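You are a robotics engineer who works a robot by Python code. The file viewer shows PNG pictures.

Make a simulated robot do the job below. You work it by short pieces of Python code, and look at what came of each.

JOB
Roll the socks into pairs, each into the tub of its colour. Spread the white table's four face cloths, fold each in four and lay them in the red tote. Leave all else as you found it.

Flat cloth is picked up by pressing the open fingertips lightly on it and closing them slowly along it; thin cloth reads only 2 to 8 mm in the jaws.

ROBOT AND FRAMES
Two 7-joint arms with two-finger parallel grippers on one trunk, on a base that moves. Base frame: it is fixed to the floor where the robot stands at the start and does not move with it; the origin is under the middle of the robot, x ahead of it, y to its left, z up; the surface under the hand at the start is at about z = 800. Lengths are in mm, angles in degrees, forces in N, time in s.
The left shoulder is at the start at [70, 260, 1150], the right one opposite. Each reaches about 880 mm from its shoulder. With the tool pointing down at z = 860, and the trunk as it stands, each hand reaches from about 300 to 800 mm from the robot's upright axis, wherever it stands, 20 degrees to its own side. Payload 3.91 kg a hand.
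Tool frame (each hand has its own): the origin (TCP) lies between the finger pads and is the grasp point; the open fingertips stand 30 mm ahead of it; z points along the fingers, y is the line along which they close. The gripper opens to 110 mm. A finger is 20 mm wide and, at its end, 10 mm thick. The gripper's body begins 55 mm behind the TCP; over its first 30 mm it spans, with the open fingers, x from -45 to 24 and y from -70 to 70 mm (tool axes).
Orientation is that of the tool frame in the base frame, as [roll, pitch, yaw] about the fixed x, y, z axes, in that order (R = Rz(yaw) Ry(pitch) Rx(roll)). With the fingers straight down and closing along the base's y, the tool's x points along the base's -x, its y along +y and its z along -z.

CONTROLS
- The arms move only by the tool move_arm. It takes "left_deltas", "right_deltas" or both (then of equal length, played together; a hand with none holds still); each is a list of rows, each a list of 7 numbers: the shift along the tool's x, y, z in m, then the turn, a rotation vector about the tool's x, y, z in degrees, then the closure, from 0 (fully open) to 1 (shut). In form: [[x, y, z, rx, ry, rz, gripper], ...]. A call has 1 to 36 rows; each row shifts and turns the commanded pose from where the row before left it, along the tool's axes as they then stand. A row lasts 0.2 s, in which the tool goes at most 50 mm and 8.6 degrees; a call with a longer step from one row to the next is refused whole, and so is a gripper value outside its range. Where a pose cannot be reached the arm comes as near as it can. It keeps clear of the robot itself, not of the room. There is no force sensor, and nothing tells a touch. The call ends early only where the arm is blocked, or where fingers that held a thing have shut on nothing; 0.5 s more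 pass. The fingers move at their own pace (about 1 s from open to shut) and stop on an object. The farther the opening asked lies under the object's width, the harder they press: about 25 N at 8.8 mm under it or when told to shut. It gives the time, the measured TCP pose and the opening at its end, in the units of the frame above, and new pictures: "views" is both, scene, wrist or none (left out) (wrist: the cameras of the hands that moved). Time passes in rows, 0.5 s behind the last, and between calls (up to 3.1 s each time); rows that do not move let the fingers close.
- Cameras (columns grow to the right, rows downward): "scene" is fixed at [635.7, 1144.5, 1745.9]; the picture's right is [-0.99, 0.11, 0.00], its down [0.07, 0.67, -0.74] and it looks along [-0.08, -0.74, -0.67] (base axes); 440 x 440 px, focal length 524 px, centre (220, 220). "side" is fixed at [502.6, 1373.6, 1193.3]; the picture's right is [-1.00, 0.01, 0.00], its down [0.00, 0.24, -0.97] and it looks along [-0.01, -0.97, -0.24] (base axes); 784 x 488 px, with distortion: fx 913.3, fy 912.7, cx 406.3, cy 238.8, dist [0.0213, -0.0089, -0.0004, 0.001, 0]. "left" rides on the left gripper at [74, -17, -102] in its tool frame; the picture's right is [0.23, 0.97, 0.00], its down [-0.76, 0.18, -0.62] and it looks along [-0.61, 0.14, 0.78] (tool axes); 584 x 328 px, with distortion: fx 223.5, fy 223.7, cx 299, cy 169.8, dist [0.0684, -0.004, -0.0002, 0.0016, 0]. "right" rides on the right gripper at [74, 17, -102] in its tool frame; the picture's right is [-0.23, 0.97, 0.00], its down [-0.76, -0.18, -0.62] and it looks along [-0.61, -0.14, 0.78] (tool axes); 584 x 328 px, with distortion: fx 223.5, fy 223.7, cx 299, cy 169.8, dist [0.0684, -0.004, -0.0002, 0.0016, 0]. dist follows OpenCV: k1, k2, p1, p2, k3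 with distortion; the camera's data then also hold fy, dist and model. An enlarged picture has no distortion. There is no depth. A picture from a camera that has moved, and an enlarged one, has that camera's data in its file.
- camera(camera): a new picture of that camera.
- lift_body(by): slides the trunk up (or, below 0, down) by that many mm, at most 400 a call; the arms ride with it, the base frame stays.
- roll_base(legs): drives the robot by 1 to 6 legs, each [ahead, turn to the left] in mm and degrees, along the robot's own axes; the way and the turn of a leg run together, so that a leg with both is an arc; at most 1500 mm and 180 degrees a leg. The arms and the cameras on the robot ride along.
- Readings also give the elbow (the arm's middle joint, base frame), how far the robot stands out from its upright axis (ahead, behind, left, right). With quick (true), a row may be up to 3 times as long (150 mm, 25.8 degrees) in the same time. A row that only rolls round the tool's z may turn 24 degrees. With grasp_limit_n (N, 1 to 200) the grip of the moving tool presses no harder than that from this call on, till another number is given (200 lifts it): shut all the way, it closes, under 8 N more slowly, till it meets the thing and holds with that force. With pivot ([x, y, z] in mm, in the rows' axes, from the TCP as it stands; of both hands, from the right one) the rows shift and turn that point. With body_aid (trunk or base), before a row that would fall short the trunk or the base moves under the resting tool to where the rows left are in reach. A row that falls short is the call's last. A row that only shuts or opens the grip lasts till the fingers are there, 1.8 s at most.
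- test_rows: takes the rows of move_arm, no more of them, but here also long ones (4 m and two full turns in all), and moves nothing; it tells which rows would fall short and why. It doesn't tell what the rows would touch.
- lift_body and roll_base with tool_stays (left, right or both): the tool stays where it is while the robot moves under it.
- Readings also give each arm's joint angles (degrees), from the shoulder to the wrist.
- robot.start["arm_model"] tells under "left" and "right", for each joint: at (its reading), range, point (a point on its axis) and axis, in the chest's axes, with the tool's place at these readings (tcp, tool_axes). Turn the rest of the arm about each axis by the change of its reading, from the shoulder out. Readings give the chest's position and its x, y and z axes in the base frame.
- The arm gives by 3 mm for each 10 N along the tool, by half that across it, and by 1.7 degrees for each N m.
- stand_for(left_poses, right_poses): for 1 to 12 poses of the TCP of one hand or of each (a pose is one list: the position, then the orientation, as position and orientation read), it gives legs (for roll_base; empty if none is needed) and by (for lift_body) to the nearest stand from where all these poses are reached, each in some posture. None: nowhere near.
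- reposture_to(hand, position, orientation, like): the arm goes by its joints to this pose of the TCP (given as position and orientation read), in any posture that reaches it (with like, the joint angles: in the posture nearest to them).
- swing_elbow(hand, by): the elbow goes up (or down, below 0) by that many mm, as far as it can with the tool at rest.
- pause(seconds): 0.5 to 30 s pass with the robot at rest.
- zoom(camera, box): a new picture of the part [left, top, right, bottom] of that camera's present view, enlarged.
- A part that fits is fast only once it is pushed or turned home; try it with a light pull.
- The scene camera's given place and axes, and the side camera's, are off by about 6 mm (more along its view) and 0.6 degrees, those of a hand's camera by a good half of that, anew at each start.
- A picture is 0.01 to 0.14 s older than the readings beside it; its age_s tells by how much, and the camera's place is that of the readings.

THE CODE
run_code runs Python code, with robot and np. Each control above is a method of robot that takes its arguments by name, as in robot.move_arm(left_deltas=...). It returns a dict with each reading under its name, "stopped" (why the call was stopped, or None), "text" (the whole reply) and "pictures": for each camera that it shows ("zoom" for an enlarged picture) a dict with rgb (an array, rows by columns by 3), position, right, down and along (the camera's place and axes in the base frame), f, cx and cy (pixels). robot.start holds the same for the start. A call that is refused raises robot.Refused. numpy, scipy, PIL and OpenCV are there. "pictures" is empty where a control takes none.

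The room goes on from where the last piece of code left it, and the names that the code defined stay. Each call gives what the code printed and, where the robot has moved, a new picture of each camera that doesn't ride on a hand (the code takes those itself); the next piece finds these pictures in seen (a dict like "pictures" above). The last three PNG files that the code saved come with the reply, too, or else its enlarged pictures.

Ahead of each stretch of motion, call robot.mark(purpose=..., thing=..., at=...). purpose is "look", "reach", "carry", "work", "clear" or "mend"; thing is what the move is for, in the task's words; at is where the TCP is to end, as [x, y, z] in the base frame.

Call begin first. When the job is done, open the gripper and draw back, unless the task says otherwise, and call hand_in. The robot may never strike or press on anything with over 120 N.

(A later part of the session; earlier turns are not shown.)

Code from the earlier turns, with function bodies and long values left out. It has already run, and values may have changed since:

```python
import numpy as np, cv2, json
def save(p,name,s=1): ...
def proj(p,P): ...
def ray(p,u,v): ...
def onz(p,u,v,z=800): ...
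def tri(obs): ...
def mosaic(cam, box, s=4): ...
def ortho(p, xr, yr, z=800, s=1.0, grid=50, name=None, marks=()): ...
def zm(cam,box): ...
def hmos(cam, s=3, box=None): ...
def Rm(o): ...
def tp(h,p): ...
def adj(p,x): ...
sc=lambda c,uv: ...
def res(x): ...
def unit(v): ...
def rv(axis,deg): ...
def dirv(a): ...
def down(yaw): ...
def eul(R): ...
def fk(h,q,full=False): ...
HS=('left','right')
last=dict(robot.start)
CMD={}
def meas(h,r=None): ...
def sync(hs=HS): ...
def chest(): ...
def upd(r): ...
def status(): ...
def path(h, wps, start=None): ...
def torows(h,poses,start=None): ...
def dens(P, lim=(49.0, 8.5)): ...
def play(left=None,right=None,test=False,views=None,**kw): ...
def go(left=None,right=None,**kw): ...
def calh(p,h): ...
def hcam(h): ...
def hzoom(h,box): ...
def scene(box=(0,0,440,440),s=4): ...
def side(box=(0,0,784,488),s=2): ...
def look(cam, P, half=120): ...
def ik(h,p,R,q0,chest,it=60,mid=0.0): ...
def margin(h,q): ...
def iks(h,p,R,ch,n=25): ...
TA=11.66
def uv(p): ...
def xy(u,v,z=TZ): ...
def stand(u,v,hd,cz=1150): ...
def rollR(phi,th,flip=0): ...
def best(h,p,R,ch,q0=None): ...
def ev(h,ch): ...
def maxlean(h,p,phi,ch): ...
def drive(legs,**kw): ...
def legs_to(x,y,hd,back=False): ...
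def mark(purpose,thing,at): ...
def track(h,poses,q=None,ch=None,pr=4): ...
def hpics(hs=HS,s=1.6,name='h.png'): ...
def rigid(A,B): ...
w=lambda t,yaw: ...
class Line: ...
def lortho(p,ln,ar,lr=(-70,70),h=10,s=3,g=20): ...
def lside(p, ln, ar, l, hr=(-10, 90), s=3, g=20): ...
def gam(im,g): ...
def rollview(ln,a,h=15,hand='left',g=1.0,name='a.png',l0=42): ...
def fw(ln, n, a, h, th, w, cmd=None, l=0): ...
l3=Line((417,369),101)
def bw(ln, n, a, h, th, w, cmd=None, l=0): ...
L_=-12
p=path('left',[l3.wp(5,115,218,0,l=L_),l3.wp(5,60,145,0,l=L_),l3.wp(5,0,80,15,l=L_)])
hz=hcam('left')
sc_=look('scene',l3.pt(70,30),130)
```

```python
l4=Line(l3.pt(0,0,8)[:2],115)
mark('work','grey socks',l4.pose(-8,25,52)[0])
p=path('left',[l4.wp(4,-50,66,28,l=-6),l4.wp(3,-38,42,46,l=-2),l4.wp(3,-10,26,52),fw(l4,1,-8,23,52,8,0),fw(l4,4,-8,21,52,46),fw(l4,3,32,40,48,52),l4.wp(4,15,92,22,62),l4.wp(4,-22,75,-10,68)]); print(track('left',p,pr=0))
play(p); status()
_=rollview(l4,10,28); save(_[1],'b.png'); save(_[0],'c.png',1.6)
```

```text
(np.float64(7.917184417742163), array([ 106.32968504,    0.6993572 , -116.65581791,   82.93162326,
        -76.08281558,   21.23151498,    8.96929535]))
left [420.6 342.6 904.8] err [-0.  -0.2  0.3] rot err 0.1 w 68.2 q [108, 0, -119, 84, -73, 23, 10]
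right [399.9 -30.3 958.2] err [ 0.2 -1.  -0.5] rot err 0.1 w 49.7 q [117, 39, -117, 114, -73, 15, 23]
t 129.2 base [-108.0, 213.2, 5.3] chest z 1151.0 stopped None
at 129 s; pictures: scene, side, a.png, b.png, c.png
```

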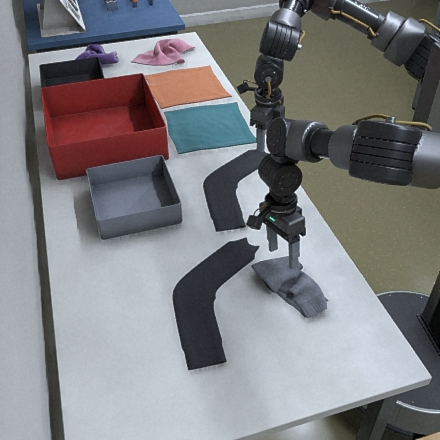

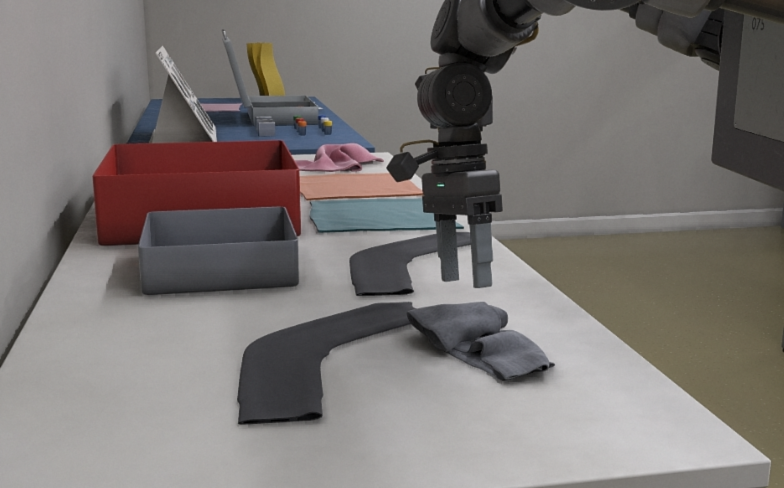

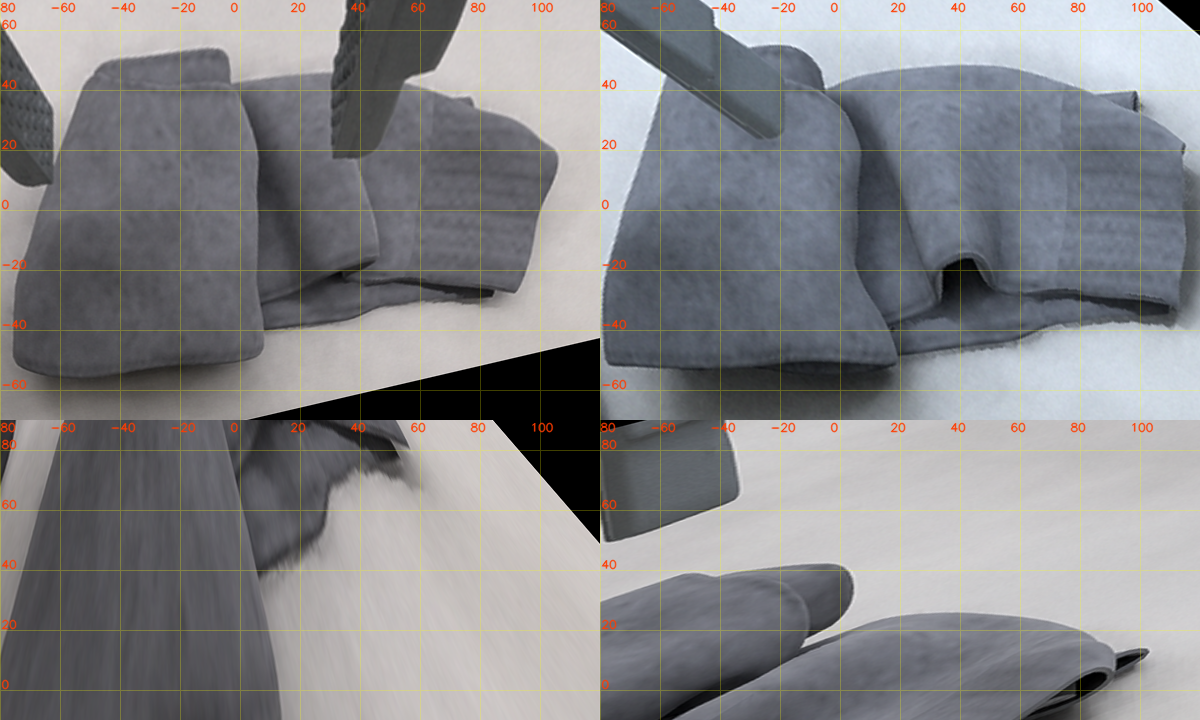

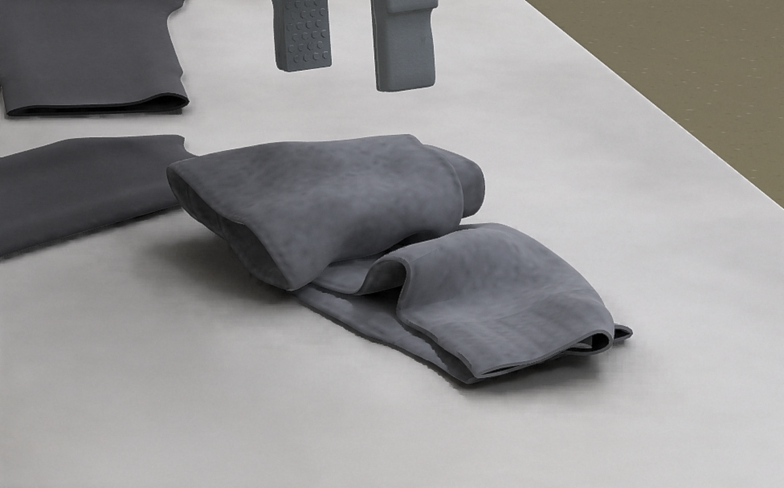

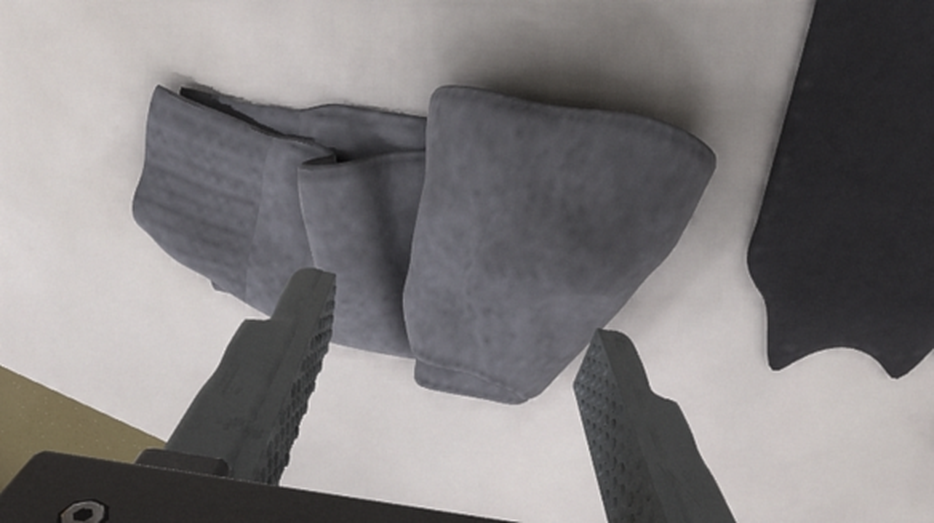

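```python
mark('work','grey socks',l4.pose(64,36,56)[0])
p=path('left',[fw(l4,3,-14,60,-18,68),fw(l4,3,-14,26,-18,68),fw(l4,4,-14,25,-24,40),fw(l4,4,-14,23,-30,16,0),(1,None,None,None)]); print(track('left',p,pr=0))
play(p); status(); a1=look('side',l4.pt(0,25),80); h1=hcam('left')
p=path('left',[l4.wp(3,-14,44,-6),l4.wp(4,22,62,26),l4.wp(4,55,42,52),l4.wp(2,68,34,56)]); print(track('left',p,pr=0))
play(p); status()
save(gam(np.vstack([h1['rgb'],hcam('left')['rgb']]),.8),'h.png',1.6); save(gam(a1['rgb'],.8),'a.png');save(look('scene',l4.pt(60,30),100),'b.png',1.5)
```

```text
(np.float64(-2.1813784236074425), array([  98.39608546,  -21.5       , -139.95991363,   55.37377783,
        -82.5       ,   37.54234119,   -4.50284573]))
left [424.9 334.6 845. ] err [ 0.6 -0.3  0. ] rot err 0.1 w 13.6 q [99, -23, -144, 55, -79, 42, -3]
right [399.7 -30.1 958.3] err [ 0.  -0.8 -0.4] rot err 0.0 w 49.7 q [117, 39, -117, 114, -73, 15, 23]
t 132.3 base [-108.0, 213.2, 5.3] chest z 1150.7 stopped None
(np.float64(8.12024733421012), array([ 69.09763929,  60.02688465, -93.49074636, 114.25556881,
       -21.86664419,   3.92396899, -25.07967927]))
left [370.5 452.6 851.4] err [0.6 1.  0.6] rot err 0.2 w 13.3 q [82, 59, -112, 115, -11, 4, -22]
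right [399.6 -29.2 958.6] err [-0.1  0.1 -0.1] rot err 0.0 w 49.7 q [117, 39, -117, 114, -73, 15, 22]
t 135.5 base [-108.0, 213.2, 5.3] chest z 1150.6 stopped None
at 136 s; pictures: scene, side, h.png, a.png, b.png
```

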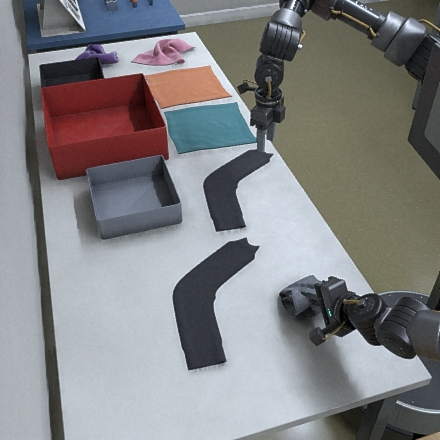

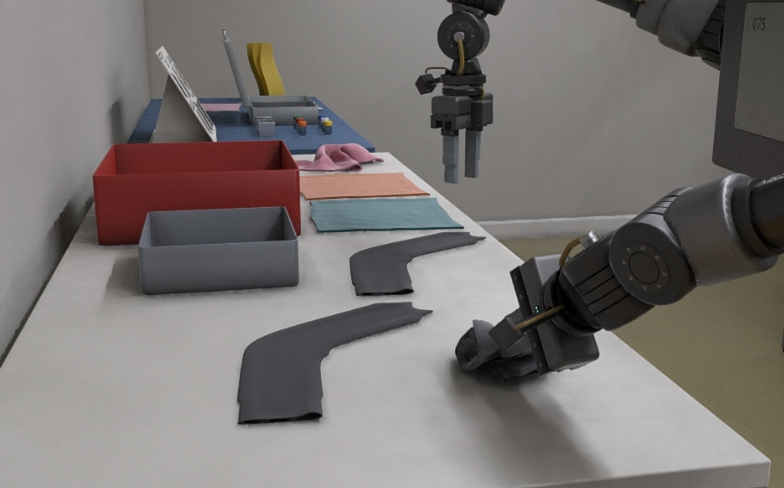

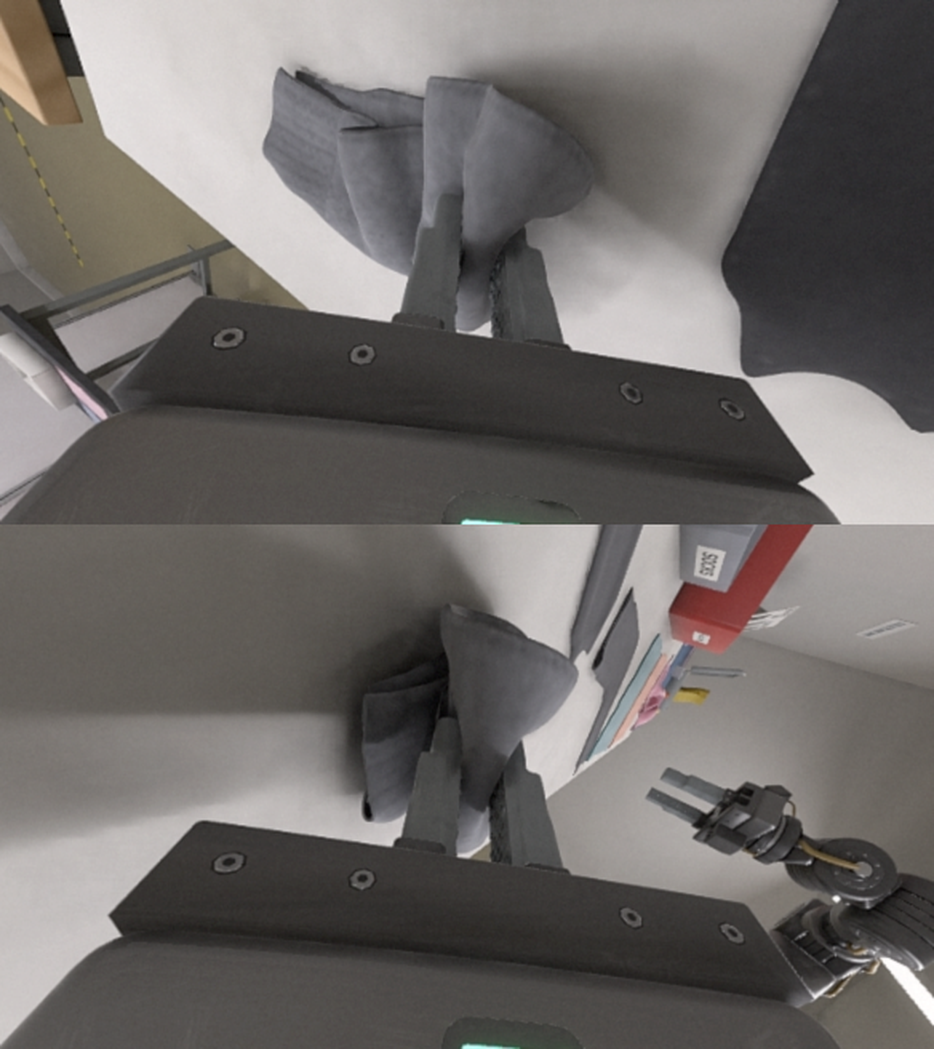

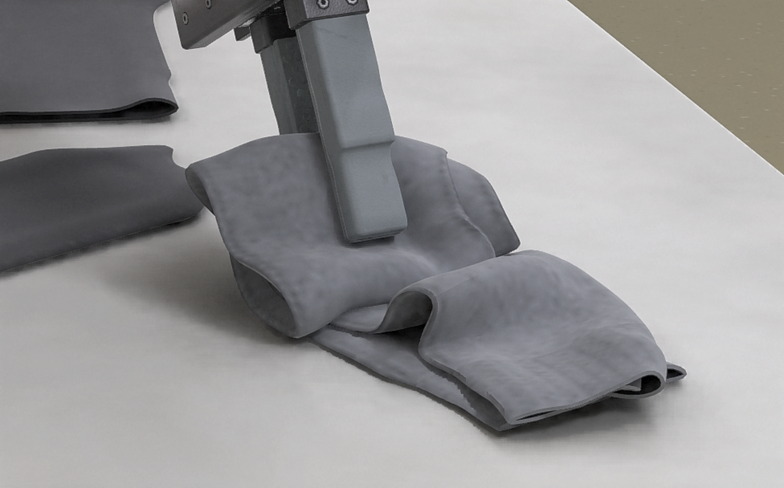

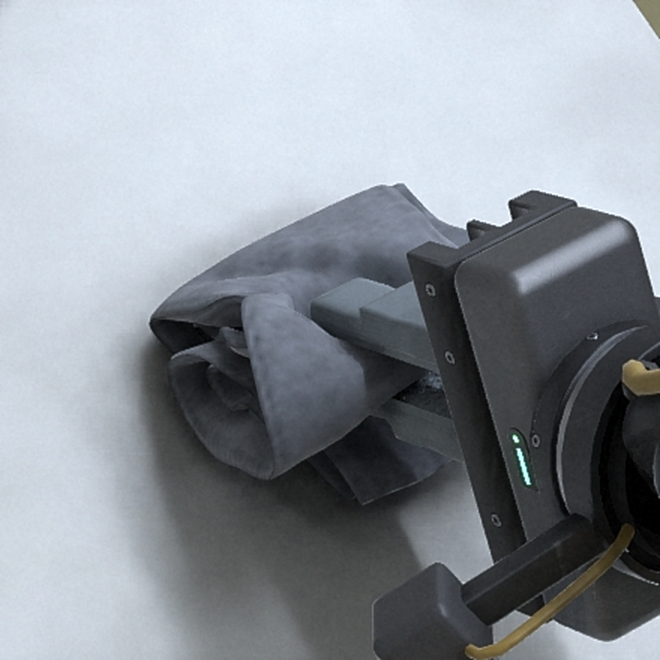

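```python
mark('work','grey socks',l4.pose(86,27,54)[0])
p=path('left',[l4.wp(4,86,27,54),fw(l4,1,90,22,54,13,0),fw(l4,5,90,21,54,52),fw(l4,4,138,30,54,62),l4.wp(4,125,98,28,85),l4.wp(4,75,88,0,105)]); print(track('left',p,pr=0))
play(p); status()
_=rollview(l4,70,30); save(_[1],'b.png'); save(_[2],'c.png',1.6)
```

```text
(np.float64(8.927674891890206), array([ 105.71531907,   24.95035449, -108.01810542,  107.34458194,
        -75.07232511,   10.25151875,   11.53448998]))
left [377.3 436.  918.3] err [-0.2  0.6  0.3] rot err 0.3 w 105.3 q [111, 23, -116, 108, -67, 12, 13]
right [399.5 -29.3 958.6] err [-0.2  0.  -0.1] rot err 0.1 w 49.7 q [117, 39, -117, 114, -73, 15, 23]
t 141.4 base [-108.0, 213.2, 5.3] chest z 1151.4 stopped None
at 141 s; pictures: scene, side, a.png, b.png, c.png
```

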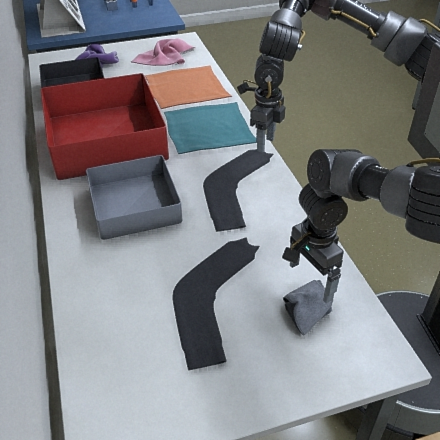

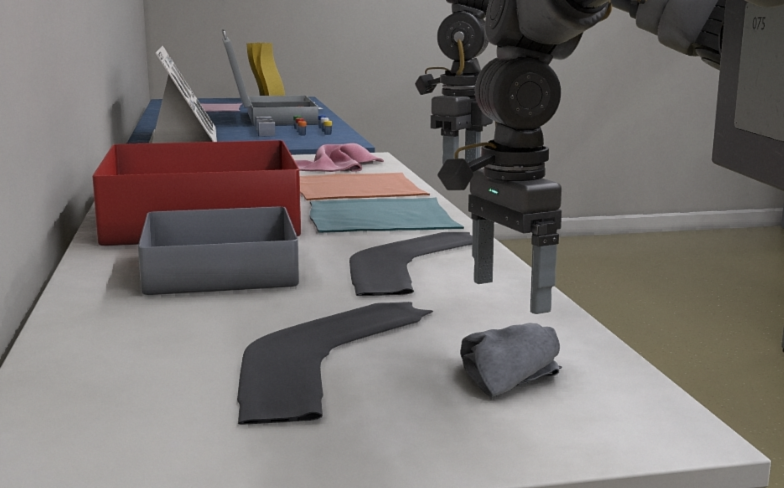

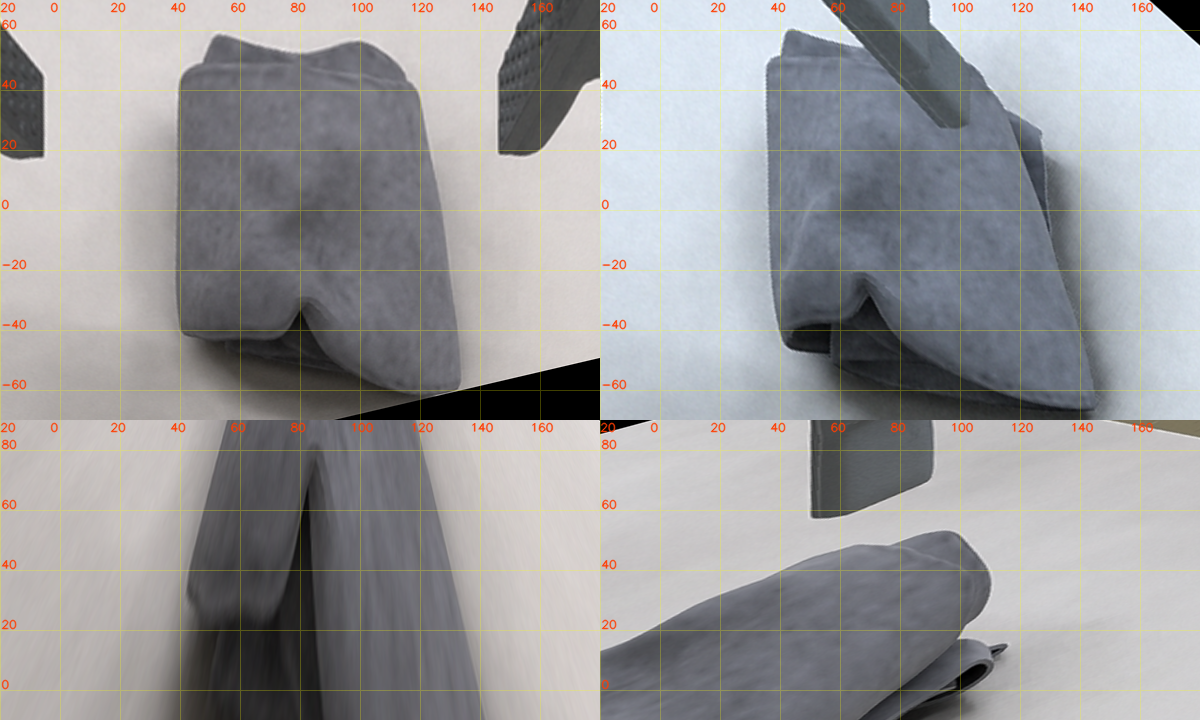

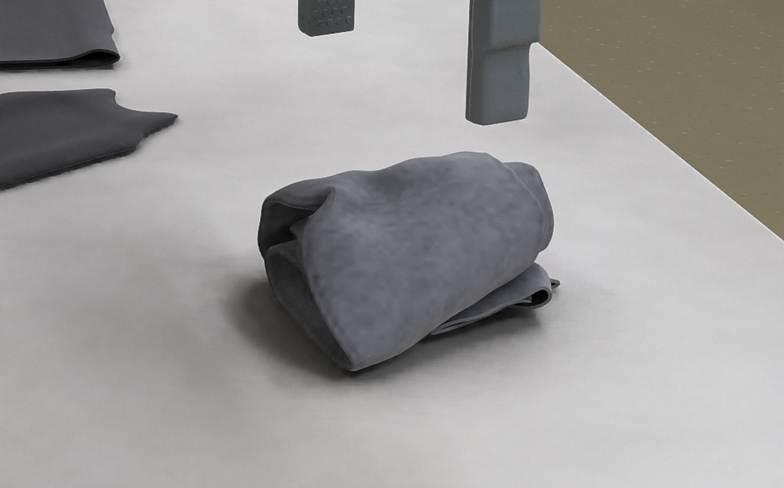

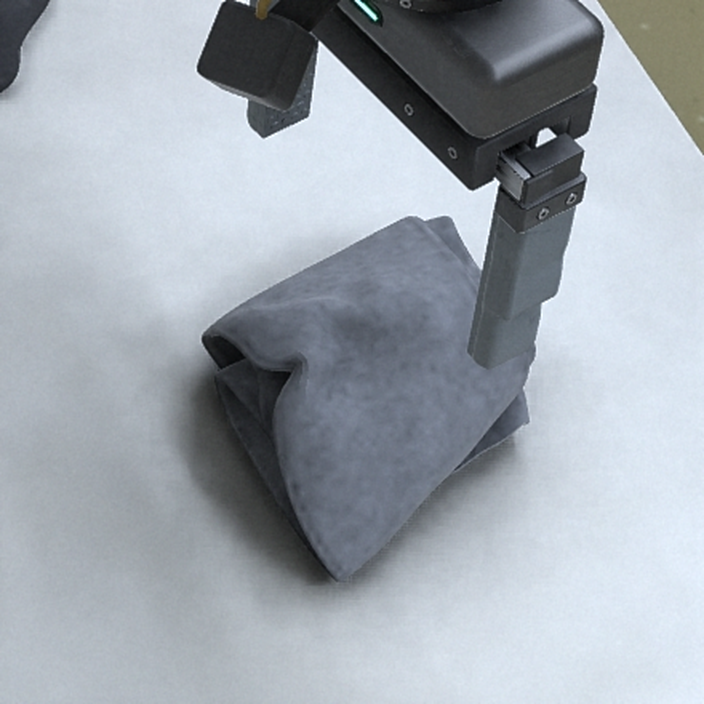

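```python
mark('reach','grey sock roll',l4.pose(84,2,0,6)[0])
go([l4.wp(3,84,55,0,106,l=6),l4.wp(4,84,2,0,106,l=6),l4.wp(8,84,2,0,26,l=6),(2,None,None,None)])
mark('carry','grey sock roll',(750,50,835))
go([l4.wp(6,70,135,0,l=0)]); status()
save(gam(hcam('left')['rgb'],.8),'h.png',1.6); save(gam(look('side',l4.pt(70,150),80)['rgb'],.8),'a.png');save(look('scene',l4.pt(70,150),90),'b.png',1.5)
```

```text
STOPPED time_s: 156.4
left_position: [368.1, 441.0, 832.2]
left_orientation: [-179.9, 0.1, 24.8]
left_gripper_width: 26.9
left_joint angles: [100.5, 23.4, -119.1, 106.8, -63.5, 2.4, 11.3]
left_elbow: [283.0, 634.0, 1202.0]
right_position: [399.6, -29.7, 958.5]
right_orientation: [180.0, 0.2, -35.1]
right_gripper_width: 49.7
right_joint angles: [116.9, 39.2, -116.6, 114.4, -73.3, 15.2, 22.6]
right_elbow: [286.0, -233.0, 1280.0]
left joints allow a turn about the tool's z of: [190.0, -160.0]
trunk travel left (down, up): [-662.0, 278.0]
robot x, y, heading: [-108.0, 213.2, 5.3]
stands out: [580.0, 280.0, 460.0, 560.0]
chest position: [-107.0, 213.1, 1151.4]
chest axes: [[0.9963, 0.0865, -0.0001], [-0.0865, 0.9963, 0.0001], [0.0001, -0.0001, 1.0]]
stopped in row 17 (left hand): the held thing left the tool; the commanded pose is now the measured one
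Traceback (most recent call last):
  File "code46", line 3, in <module>
    go([l4.wp(3,84,55,0,106,l=6),l4.wp(4,84,2,0,106,l=6),l4.wp(8,84,2,0,26,l=6),(2,None,None,None)])
    ~~^^^^^^^^^^^^^^^^^^^^^^^^^^^^^^^^^^^^^^^^^^^^^^^^^^^^^^^^^^^^^^^^^^^^^^^^^^^^^^^^^^^^^^^^^^^^^^
  File "code6", line 80, in go
    def go(left=None,right=None,**kw): return play(path('left',left) if left else None,path('right',right) if right else None,**kw)
                                              ~~~~^^^^^^^^^^^^^^^^^^^^^^^^^^^^^^^^^^^^^^^^^^^^^^^^^^^^^^^^^^^^^^^^^^^^^^^^^^^^^^^^^
  File "code6", line 78, in play
    if r['stopped']: print('STOPPED',r['text']); sync(list(P)); raise RuntimeError('stopped')
                                                                ^^^^^^^^^^^^^^^^^^^^^^^^^^^^^
RuntimeError: stopped
at 156 s; pictures: scene, side
```

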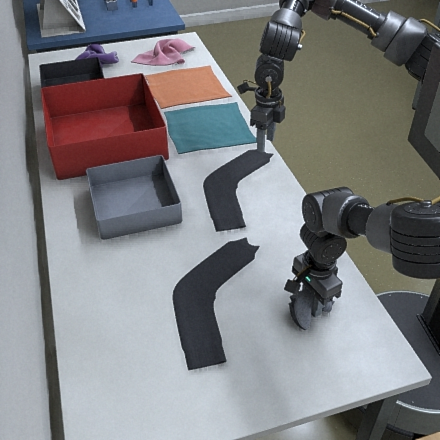

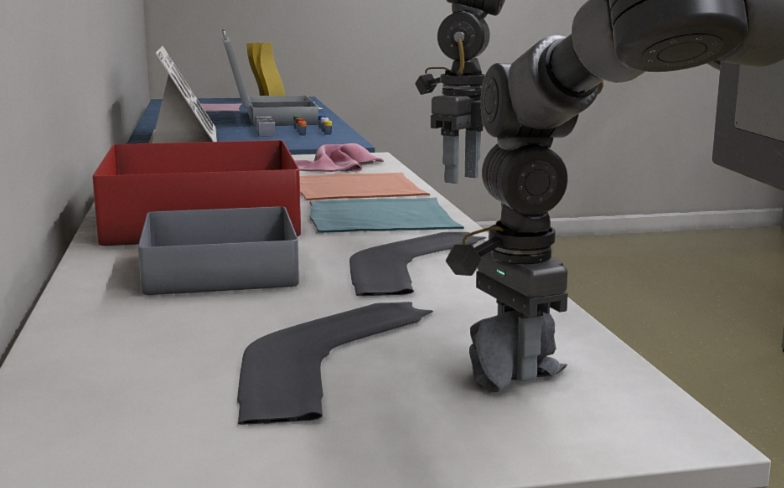

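```python
CMD['left']=[*l4.pose(84,2,0,6),26.]
save(gam(hcam('left')['rgb'],.8),'h.png',1.6); save(gam(look('side',l4.pt(84,40),70)['rgb'],.8),'a.png');save(look('scene',l4.pt(84,30),80),'b.png',1.5)
```

```text
at 156 s; pictures: h.png, a.png, b.png
```

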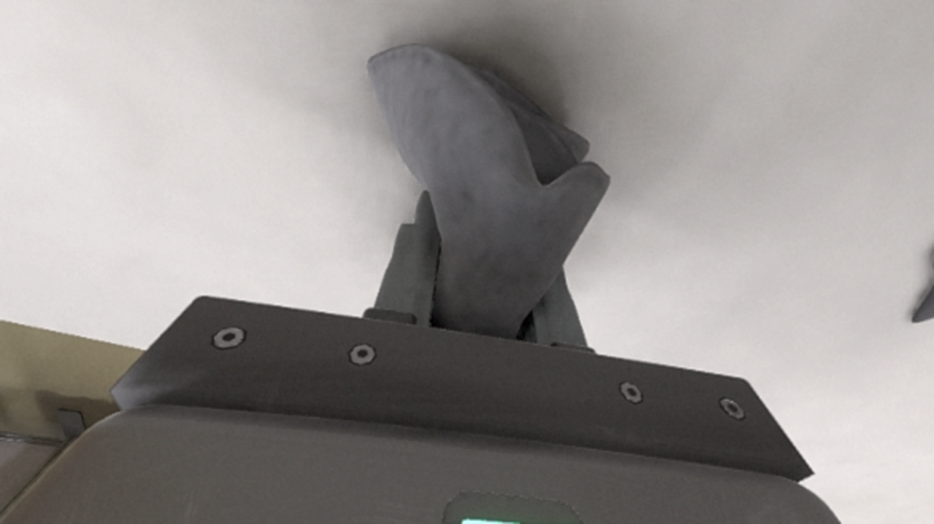

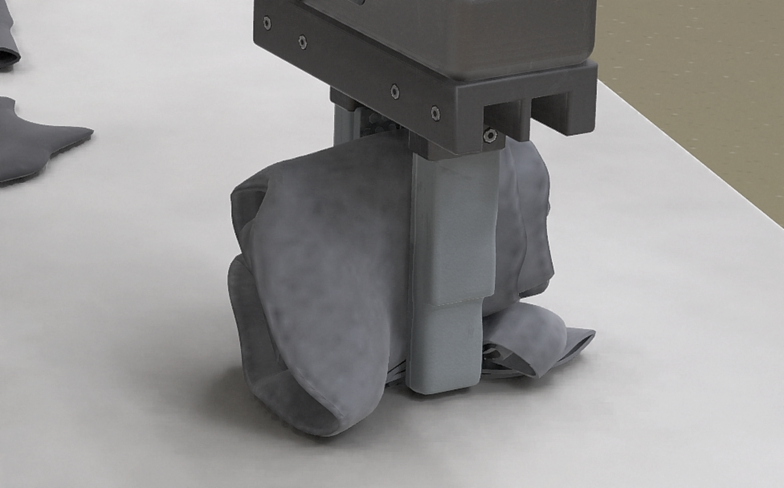

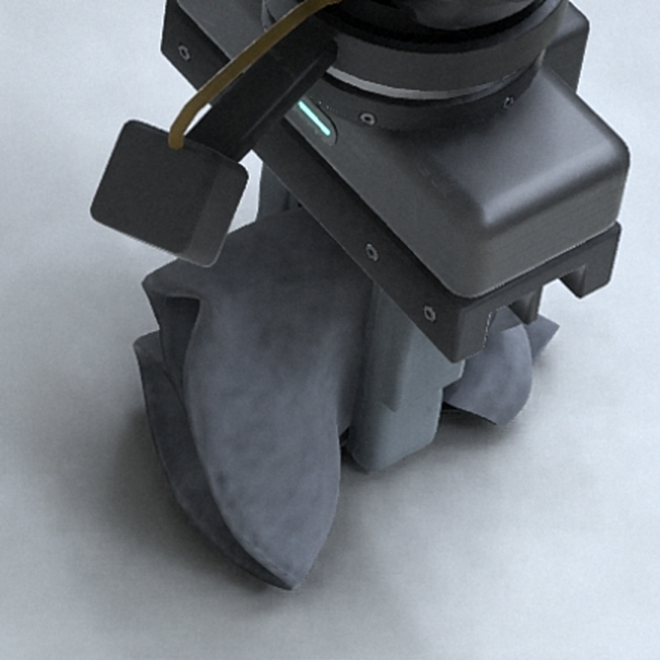

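```python
mark('carry','grey sock roll',(750,50,835))
go([(3,None,None,0),(1,None,None,None),l4.wp(6,70,135,0,l=0)],grasp_limit_n=10); status()
a1=look('side',l4.pt(70,150),80)
if last['left_gripper_width']>10:
    drive([[188,-32]]); status()
save(gam(hcam('left')['rgb'],.8),'h.png',1.6); save(gam(a1['rgb'],.8),'a.png')
```

```text
left [379.5 430.8 965. ] err [-0.1 -0.1  0. ] rot err 0.2 w 21.0 q [115, 23, -113, 108, -71, 18, 13]
right [399.9 -29.5 958.5] err [ 0.2 -0.2 -0.2] rot err 0.0 w 49.7 q [117, 39, -117, 114, -73, 15, 23]
t 159.5 base [-108.0, 213.2, 5.3] chest z 1150.8 stopped None
left [603.  111.1 964.9] err [-0.3 -0.1 -0.3] rot err 0.5 w 19.6 q [115, 23, -113, 108, -71, 18, 12]
right [ 380.4 -292.1  959. ] err [ 0.2 -0.2 -0.1] rot err 0.1 w 49.7 q [117, 39, -116, 114, -73, 15, 22]
t 162.2 base [75.9, 181.5, -26.3] chest z 1150.8 stopped None
at 162 s; pictures: scene, side, h.png, a.png
```

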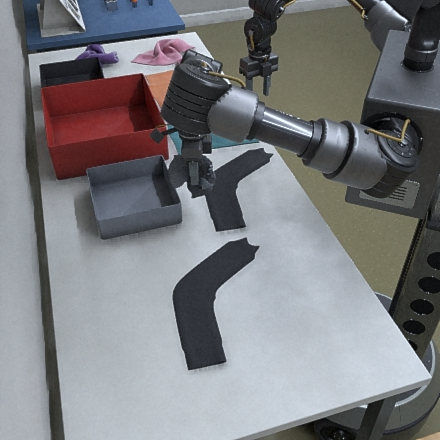

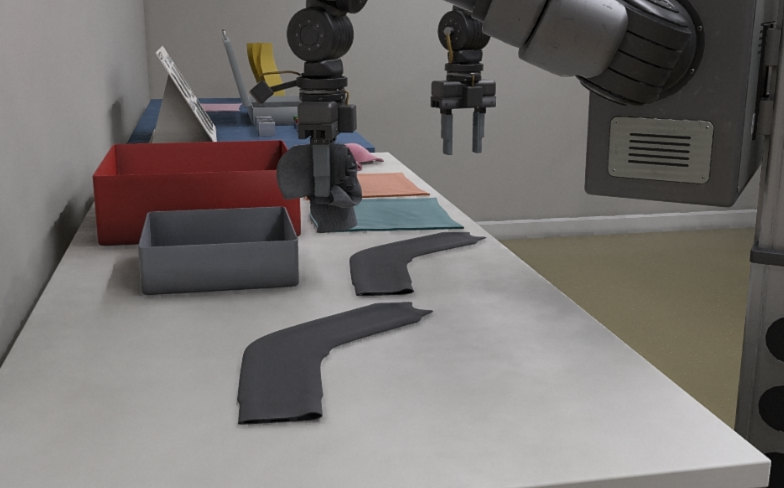

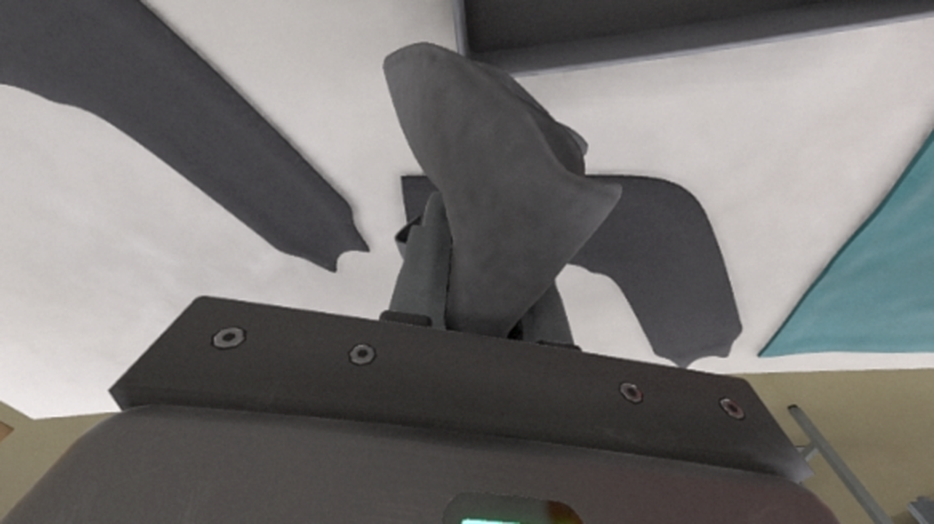

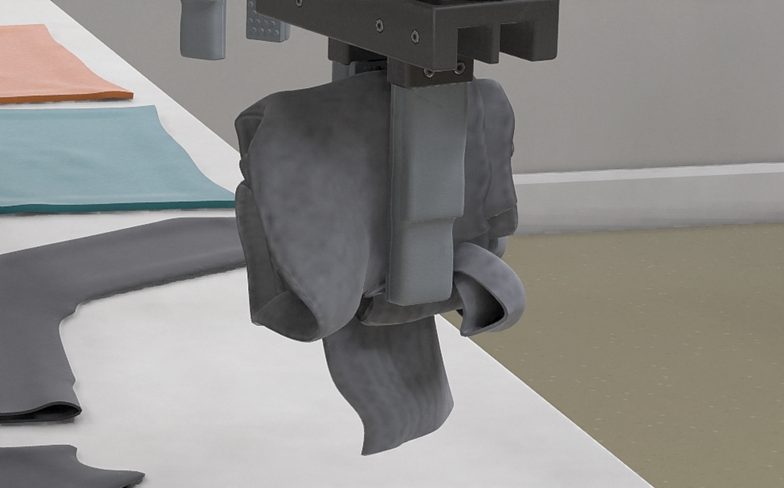

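```python
lt=Line(xy(748,-120)[:2],TA+90)
mark('carry','grey sock roll',lt.pose(-18,10,0)[0])
p=path('left',[lt.wp(3,40,152,0,l=95),lt.wp(4,48,145,0,l=10),lt.wp(4,45,72,0),lt.wp(4,5,32,4),lt.wp(3,-18,11,6)]); print(track('left',p,pr=0))
play(p); status()
save(gam(hcam('left')['rgb'],.8),'h.png',1.6);save(look('scene',lt.pt(0,30),130),'b.png',1.6)
```

```text
(np.float64(13.467195803828716), array([  93.35921795,    6.29076801, -117.63623095,   46.74932427,
        -65.35517957,   21.64583427,   -6.49596334]))
left [758.8  18.8 841. ] err [-1.  -0.3  0.2] rot err 0.5 w 19.6 q [96, 6, -127, 51, -58, 27, 0]
right [ 380.3 -292.7  958.8] err [ 0.1 -0.8 -0.3] rot err 0.1 w 49.7 q [117, 39, -116, 114, -73, 15, 22]
t 166.3 base [75.9, 181.5, -26.3] chest z 1150.9 stopped None
at 166 s; pictures: scene, side, h.png, b.png
```

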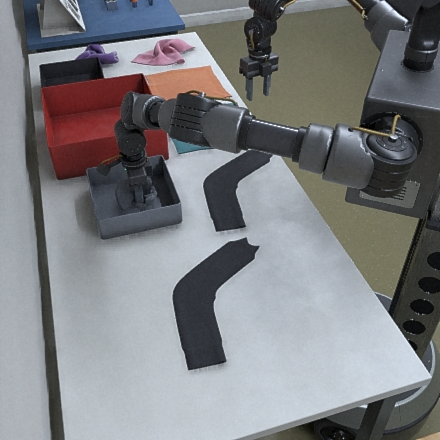

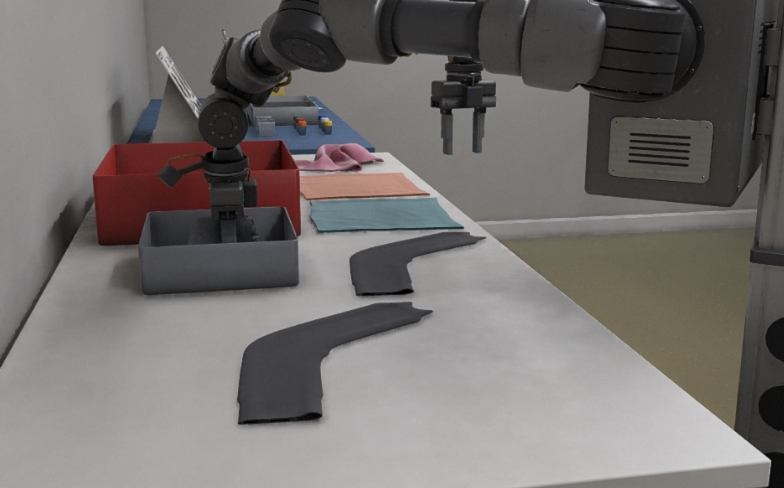

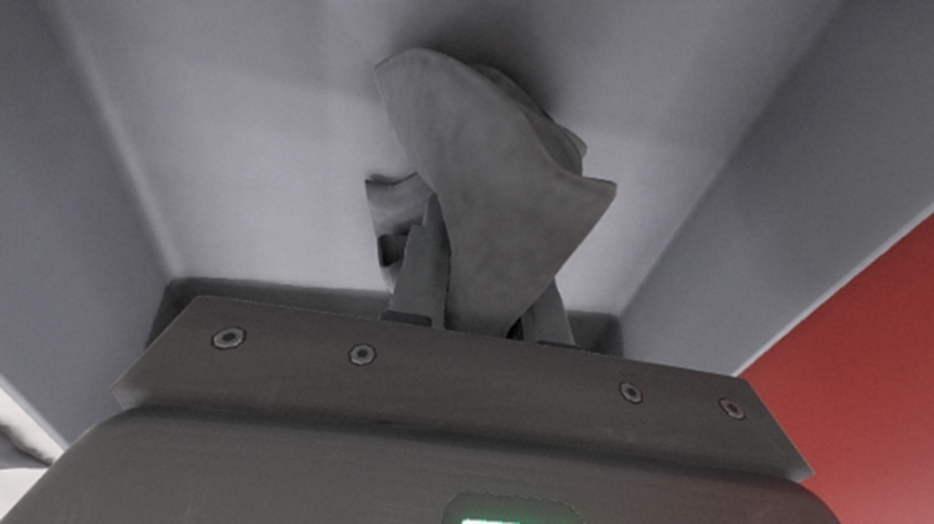

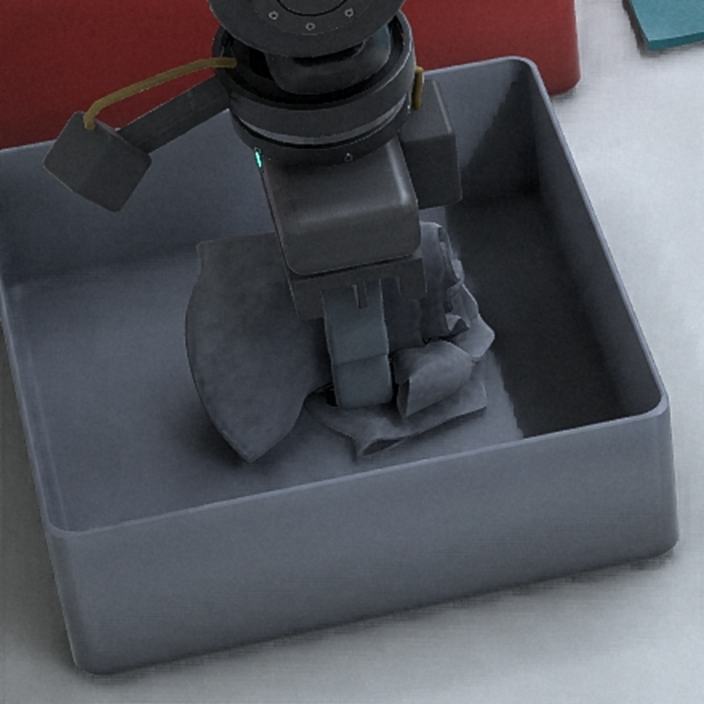

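```python
gL=np.array([523,107,831.]);gR=np.array([402,-140,831.])
mark('clear','grey sock roll',lt.pose(-15,110,0)[0])
go([lt.wp(2,-16,9,2,22),lt.wp(7,-15,10,0,102),(1,None,None,None),lt.wp(5,-15,115,0,102)],grasp_limit_n=200)
h1=hcam('left')
mark('reach','near black sock',gL)
pl=path('left',[(5,(620,70,945),down(235),70),(6,gL+[0,0,35],down(276),42)]);pr_=path('right',[(11,gR+[0,0,35],down(222),42)]); print(track('left',pl,pr=0),track('right',pr_,pr=0))
play(pl,pr_); status()
H={h:hcam(h) for h in HS}
save(np.hstack([ortho(H['left'],(410,630),(-40,260),803,2,marks=[gL]),ortho(H['right'],(290,510),(-290,10),803,2,marks=[gR])]),'a.png')
save(gam(look('scene',lt.pt(0,30),130)['rgb'],.8),'b.png',1.6);save(gam(h1['rgb'],.8),'c.png',1.6)
```

```text
(np.float64(8.822308383133503), array([ 103.07912136,   18.48174507, -113.41862263,  119.56932183,
        -67.31347873,    1.60026749,  131.35757832])) (np.float64(11.686615551096878), array([ 104.68221755,   18.27657996, -115.95947628,  119.51092772,
        -64.86650006,    2.06215996,  -60.00837889]))
left [522.5 106.8 866.1] err [-0.5 -0.2  0.1] rot err 0.4 w 42.3 q [101, 19, -111, 119, -70, 2, 131]
right [ 402.5 -140.5  865.3] err [ 0.5 -0.5 -0.7] rot err 0.1 w 43.8 q [108, 17, -121, 120, -59, 3, -60]
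t 174.5 base [75.8, 181.6, -26.3] chest z 1151.0 stopped None
at 175 s; pictures: scene, side, a.png, b.png, c.png
```

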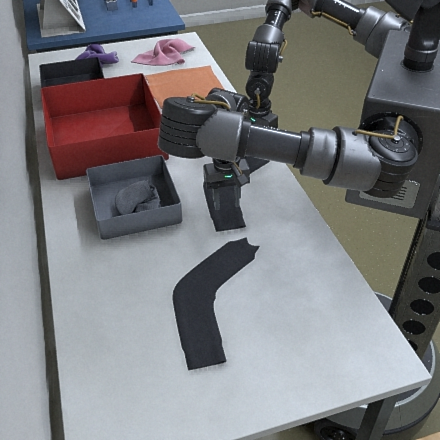

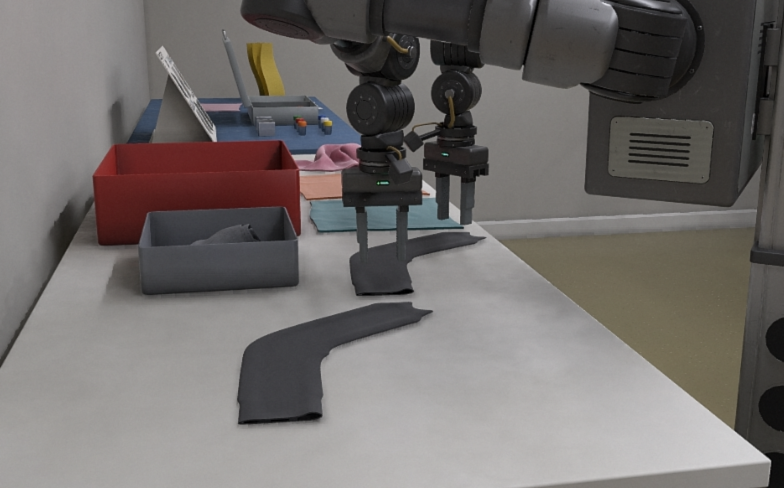

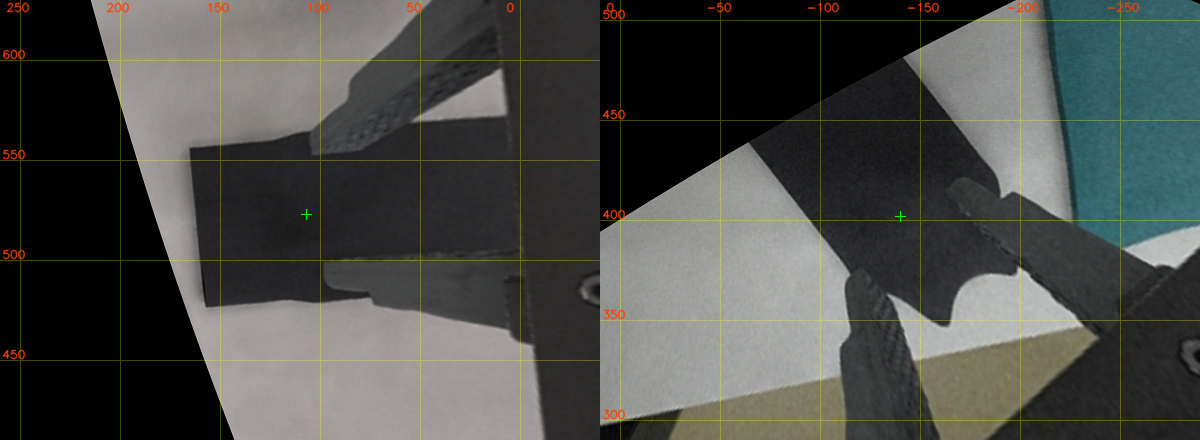

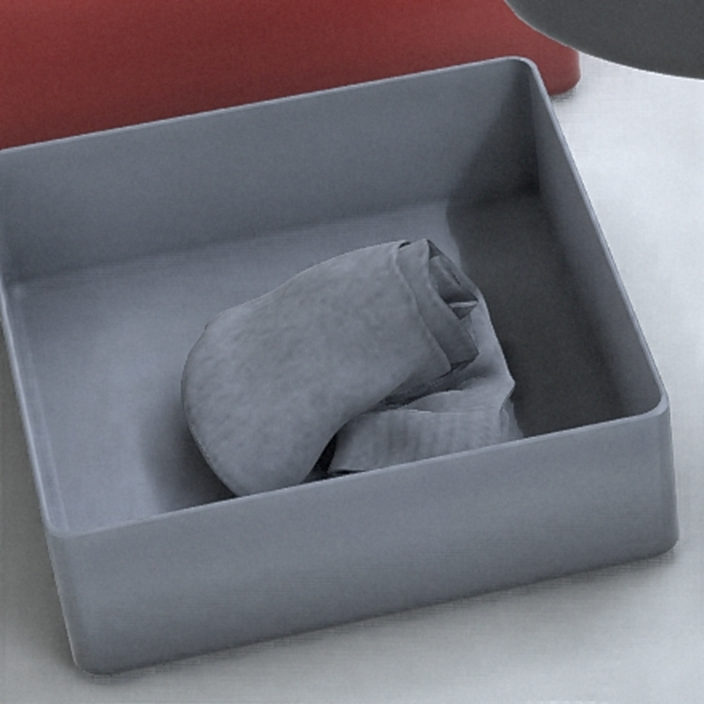

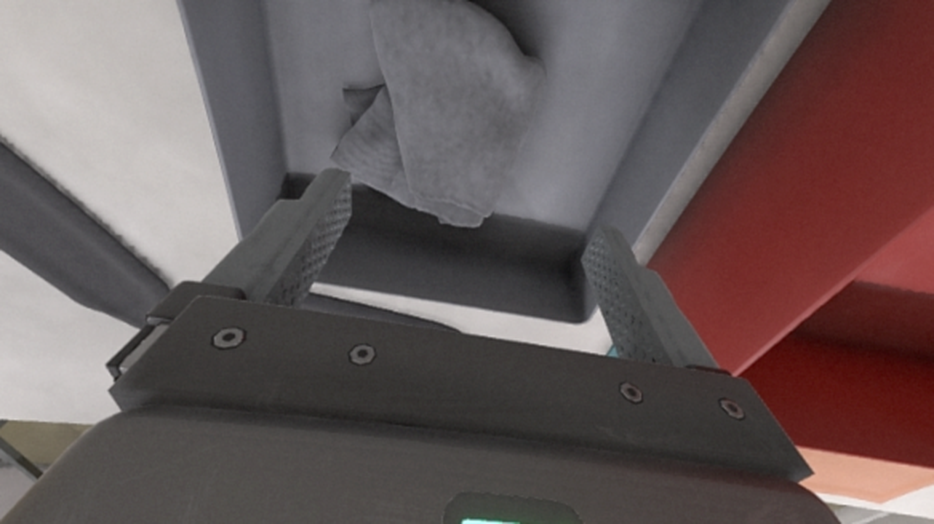

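```python
sc_=look('scene',lt.pt(0,30),130)
save(gam(np.vstack([np.hstack([lortho(h1,lt,(-110,110),(-100,100),h=12),lortho(sc_,lt,(-110,110),(-100,100),h=12)]),np.hstack([lortho(h1,lt,(-110,110),(-100,100),h=40),lortho(sc_,lt,(-110,110),(-100,100),h=40)])]),.7),'a.png')
```

```text
at 175 s; pictures: a.png
```

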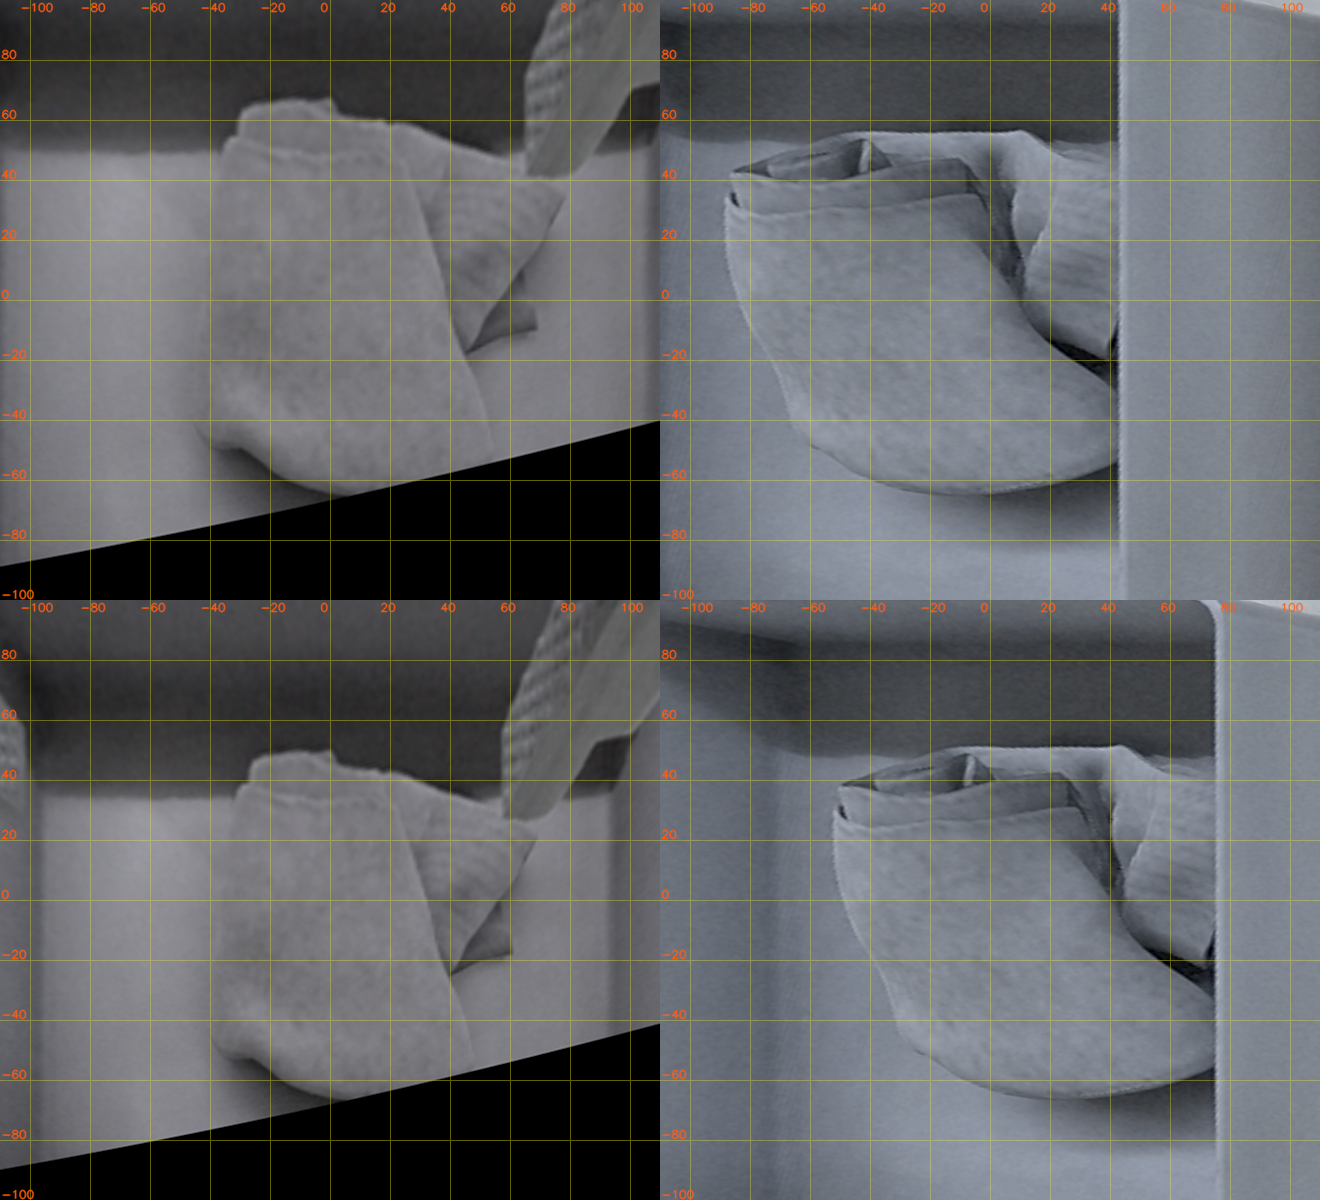

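```python
th,Rg,tg,e=rigid([(556,165),(477,157),(373,-198),(347,-164)],[(652.5,566.4),(572.6,556),(481,196),(452.5,231)]); tL=Rg@gL+tg;tR=Rg@gR+tg; print(th,e,tL,tR)
mark('reach','near black sock',gL)
w=lambda g:[(4,g+[0,0,.5],None,None),(1,None,None,None),(7,None,None,0),(1,None,None,None)]
go(w(gL),w(gR)); status()
if min(last['left_gripper_width'],last['right_gripper_width'])>1.5:
    mark('carry','near black sock',tL)
    d=40*dirv(-26)+[0,0,120]
    go([(6,gL+d,None,None)],[(6,gR+d,None,None)])
    drive([[0,40]]); status()
save(gam(look('side',(560,350,880),150)['rgb'],.7),'a.png')
```

```text
1.8342259622098456 1.3578178052572412 [620.61166139 507.00271365 831.        ] [507.5795897 256.2563263 831.       ]
left [522.3 107.  833. ] err [-0.7  0.   1.5] rot err 0.5 w 3.8 q [98, 18, -113, 117, -68, -2, 129]
right [ 402.  -140.   832.2] err [0.  0.  0.7] rot err 0.3 w 3.1 q [104, 16, -123, 118, -58, -1, -61]
t 179.3 base [75.8, 181.6, -26.3] chest z 1150.7 stopped None
left [502.2 423.4 951.1] err [ 0.  -0.1  0.1] rot err 0.5 w 3.8 q [114, 19, -111, 113, -69, 16, 125]
right [569.8 156.3 950.4] err [ 1.  -0.3 -0.8] rot err 0.2 w 3.1 q [118, 18, -118, 113, -62, 17, -66]
t 183.7 base [74.5, 183.9, 13.6] chest z 1151.7 stopped None
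at 184 s; pictures: scene, side, a.png
```

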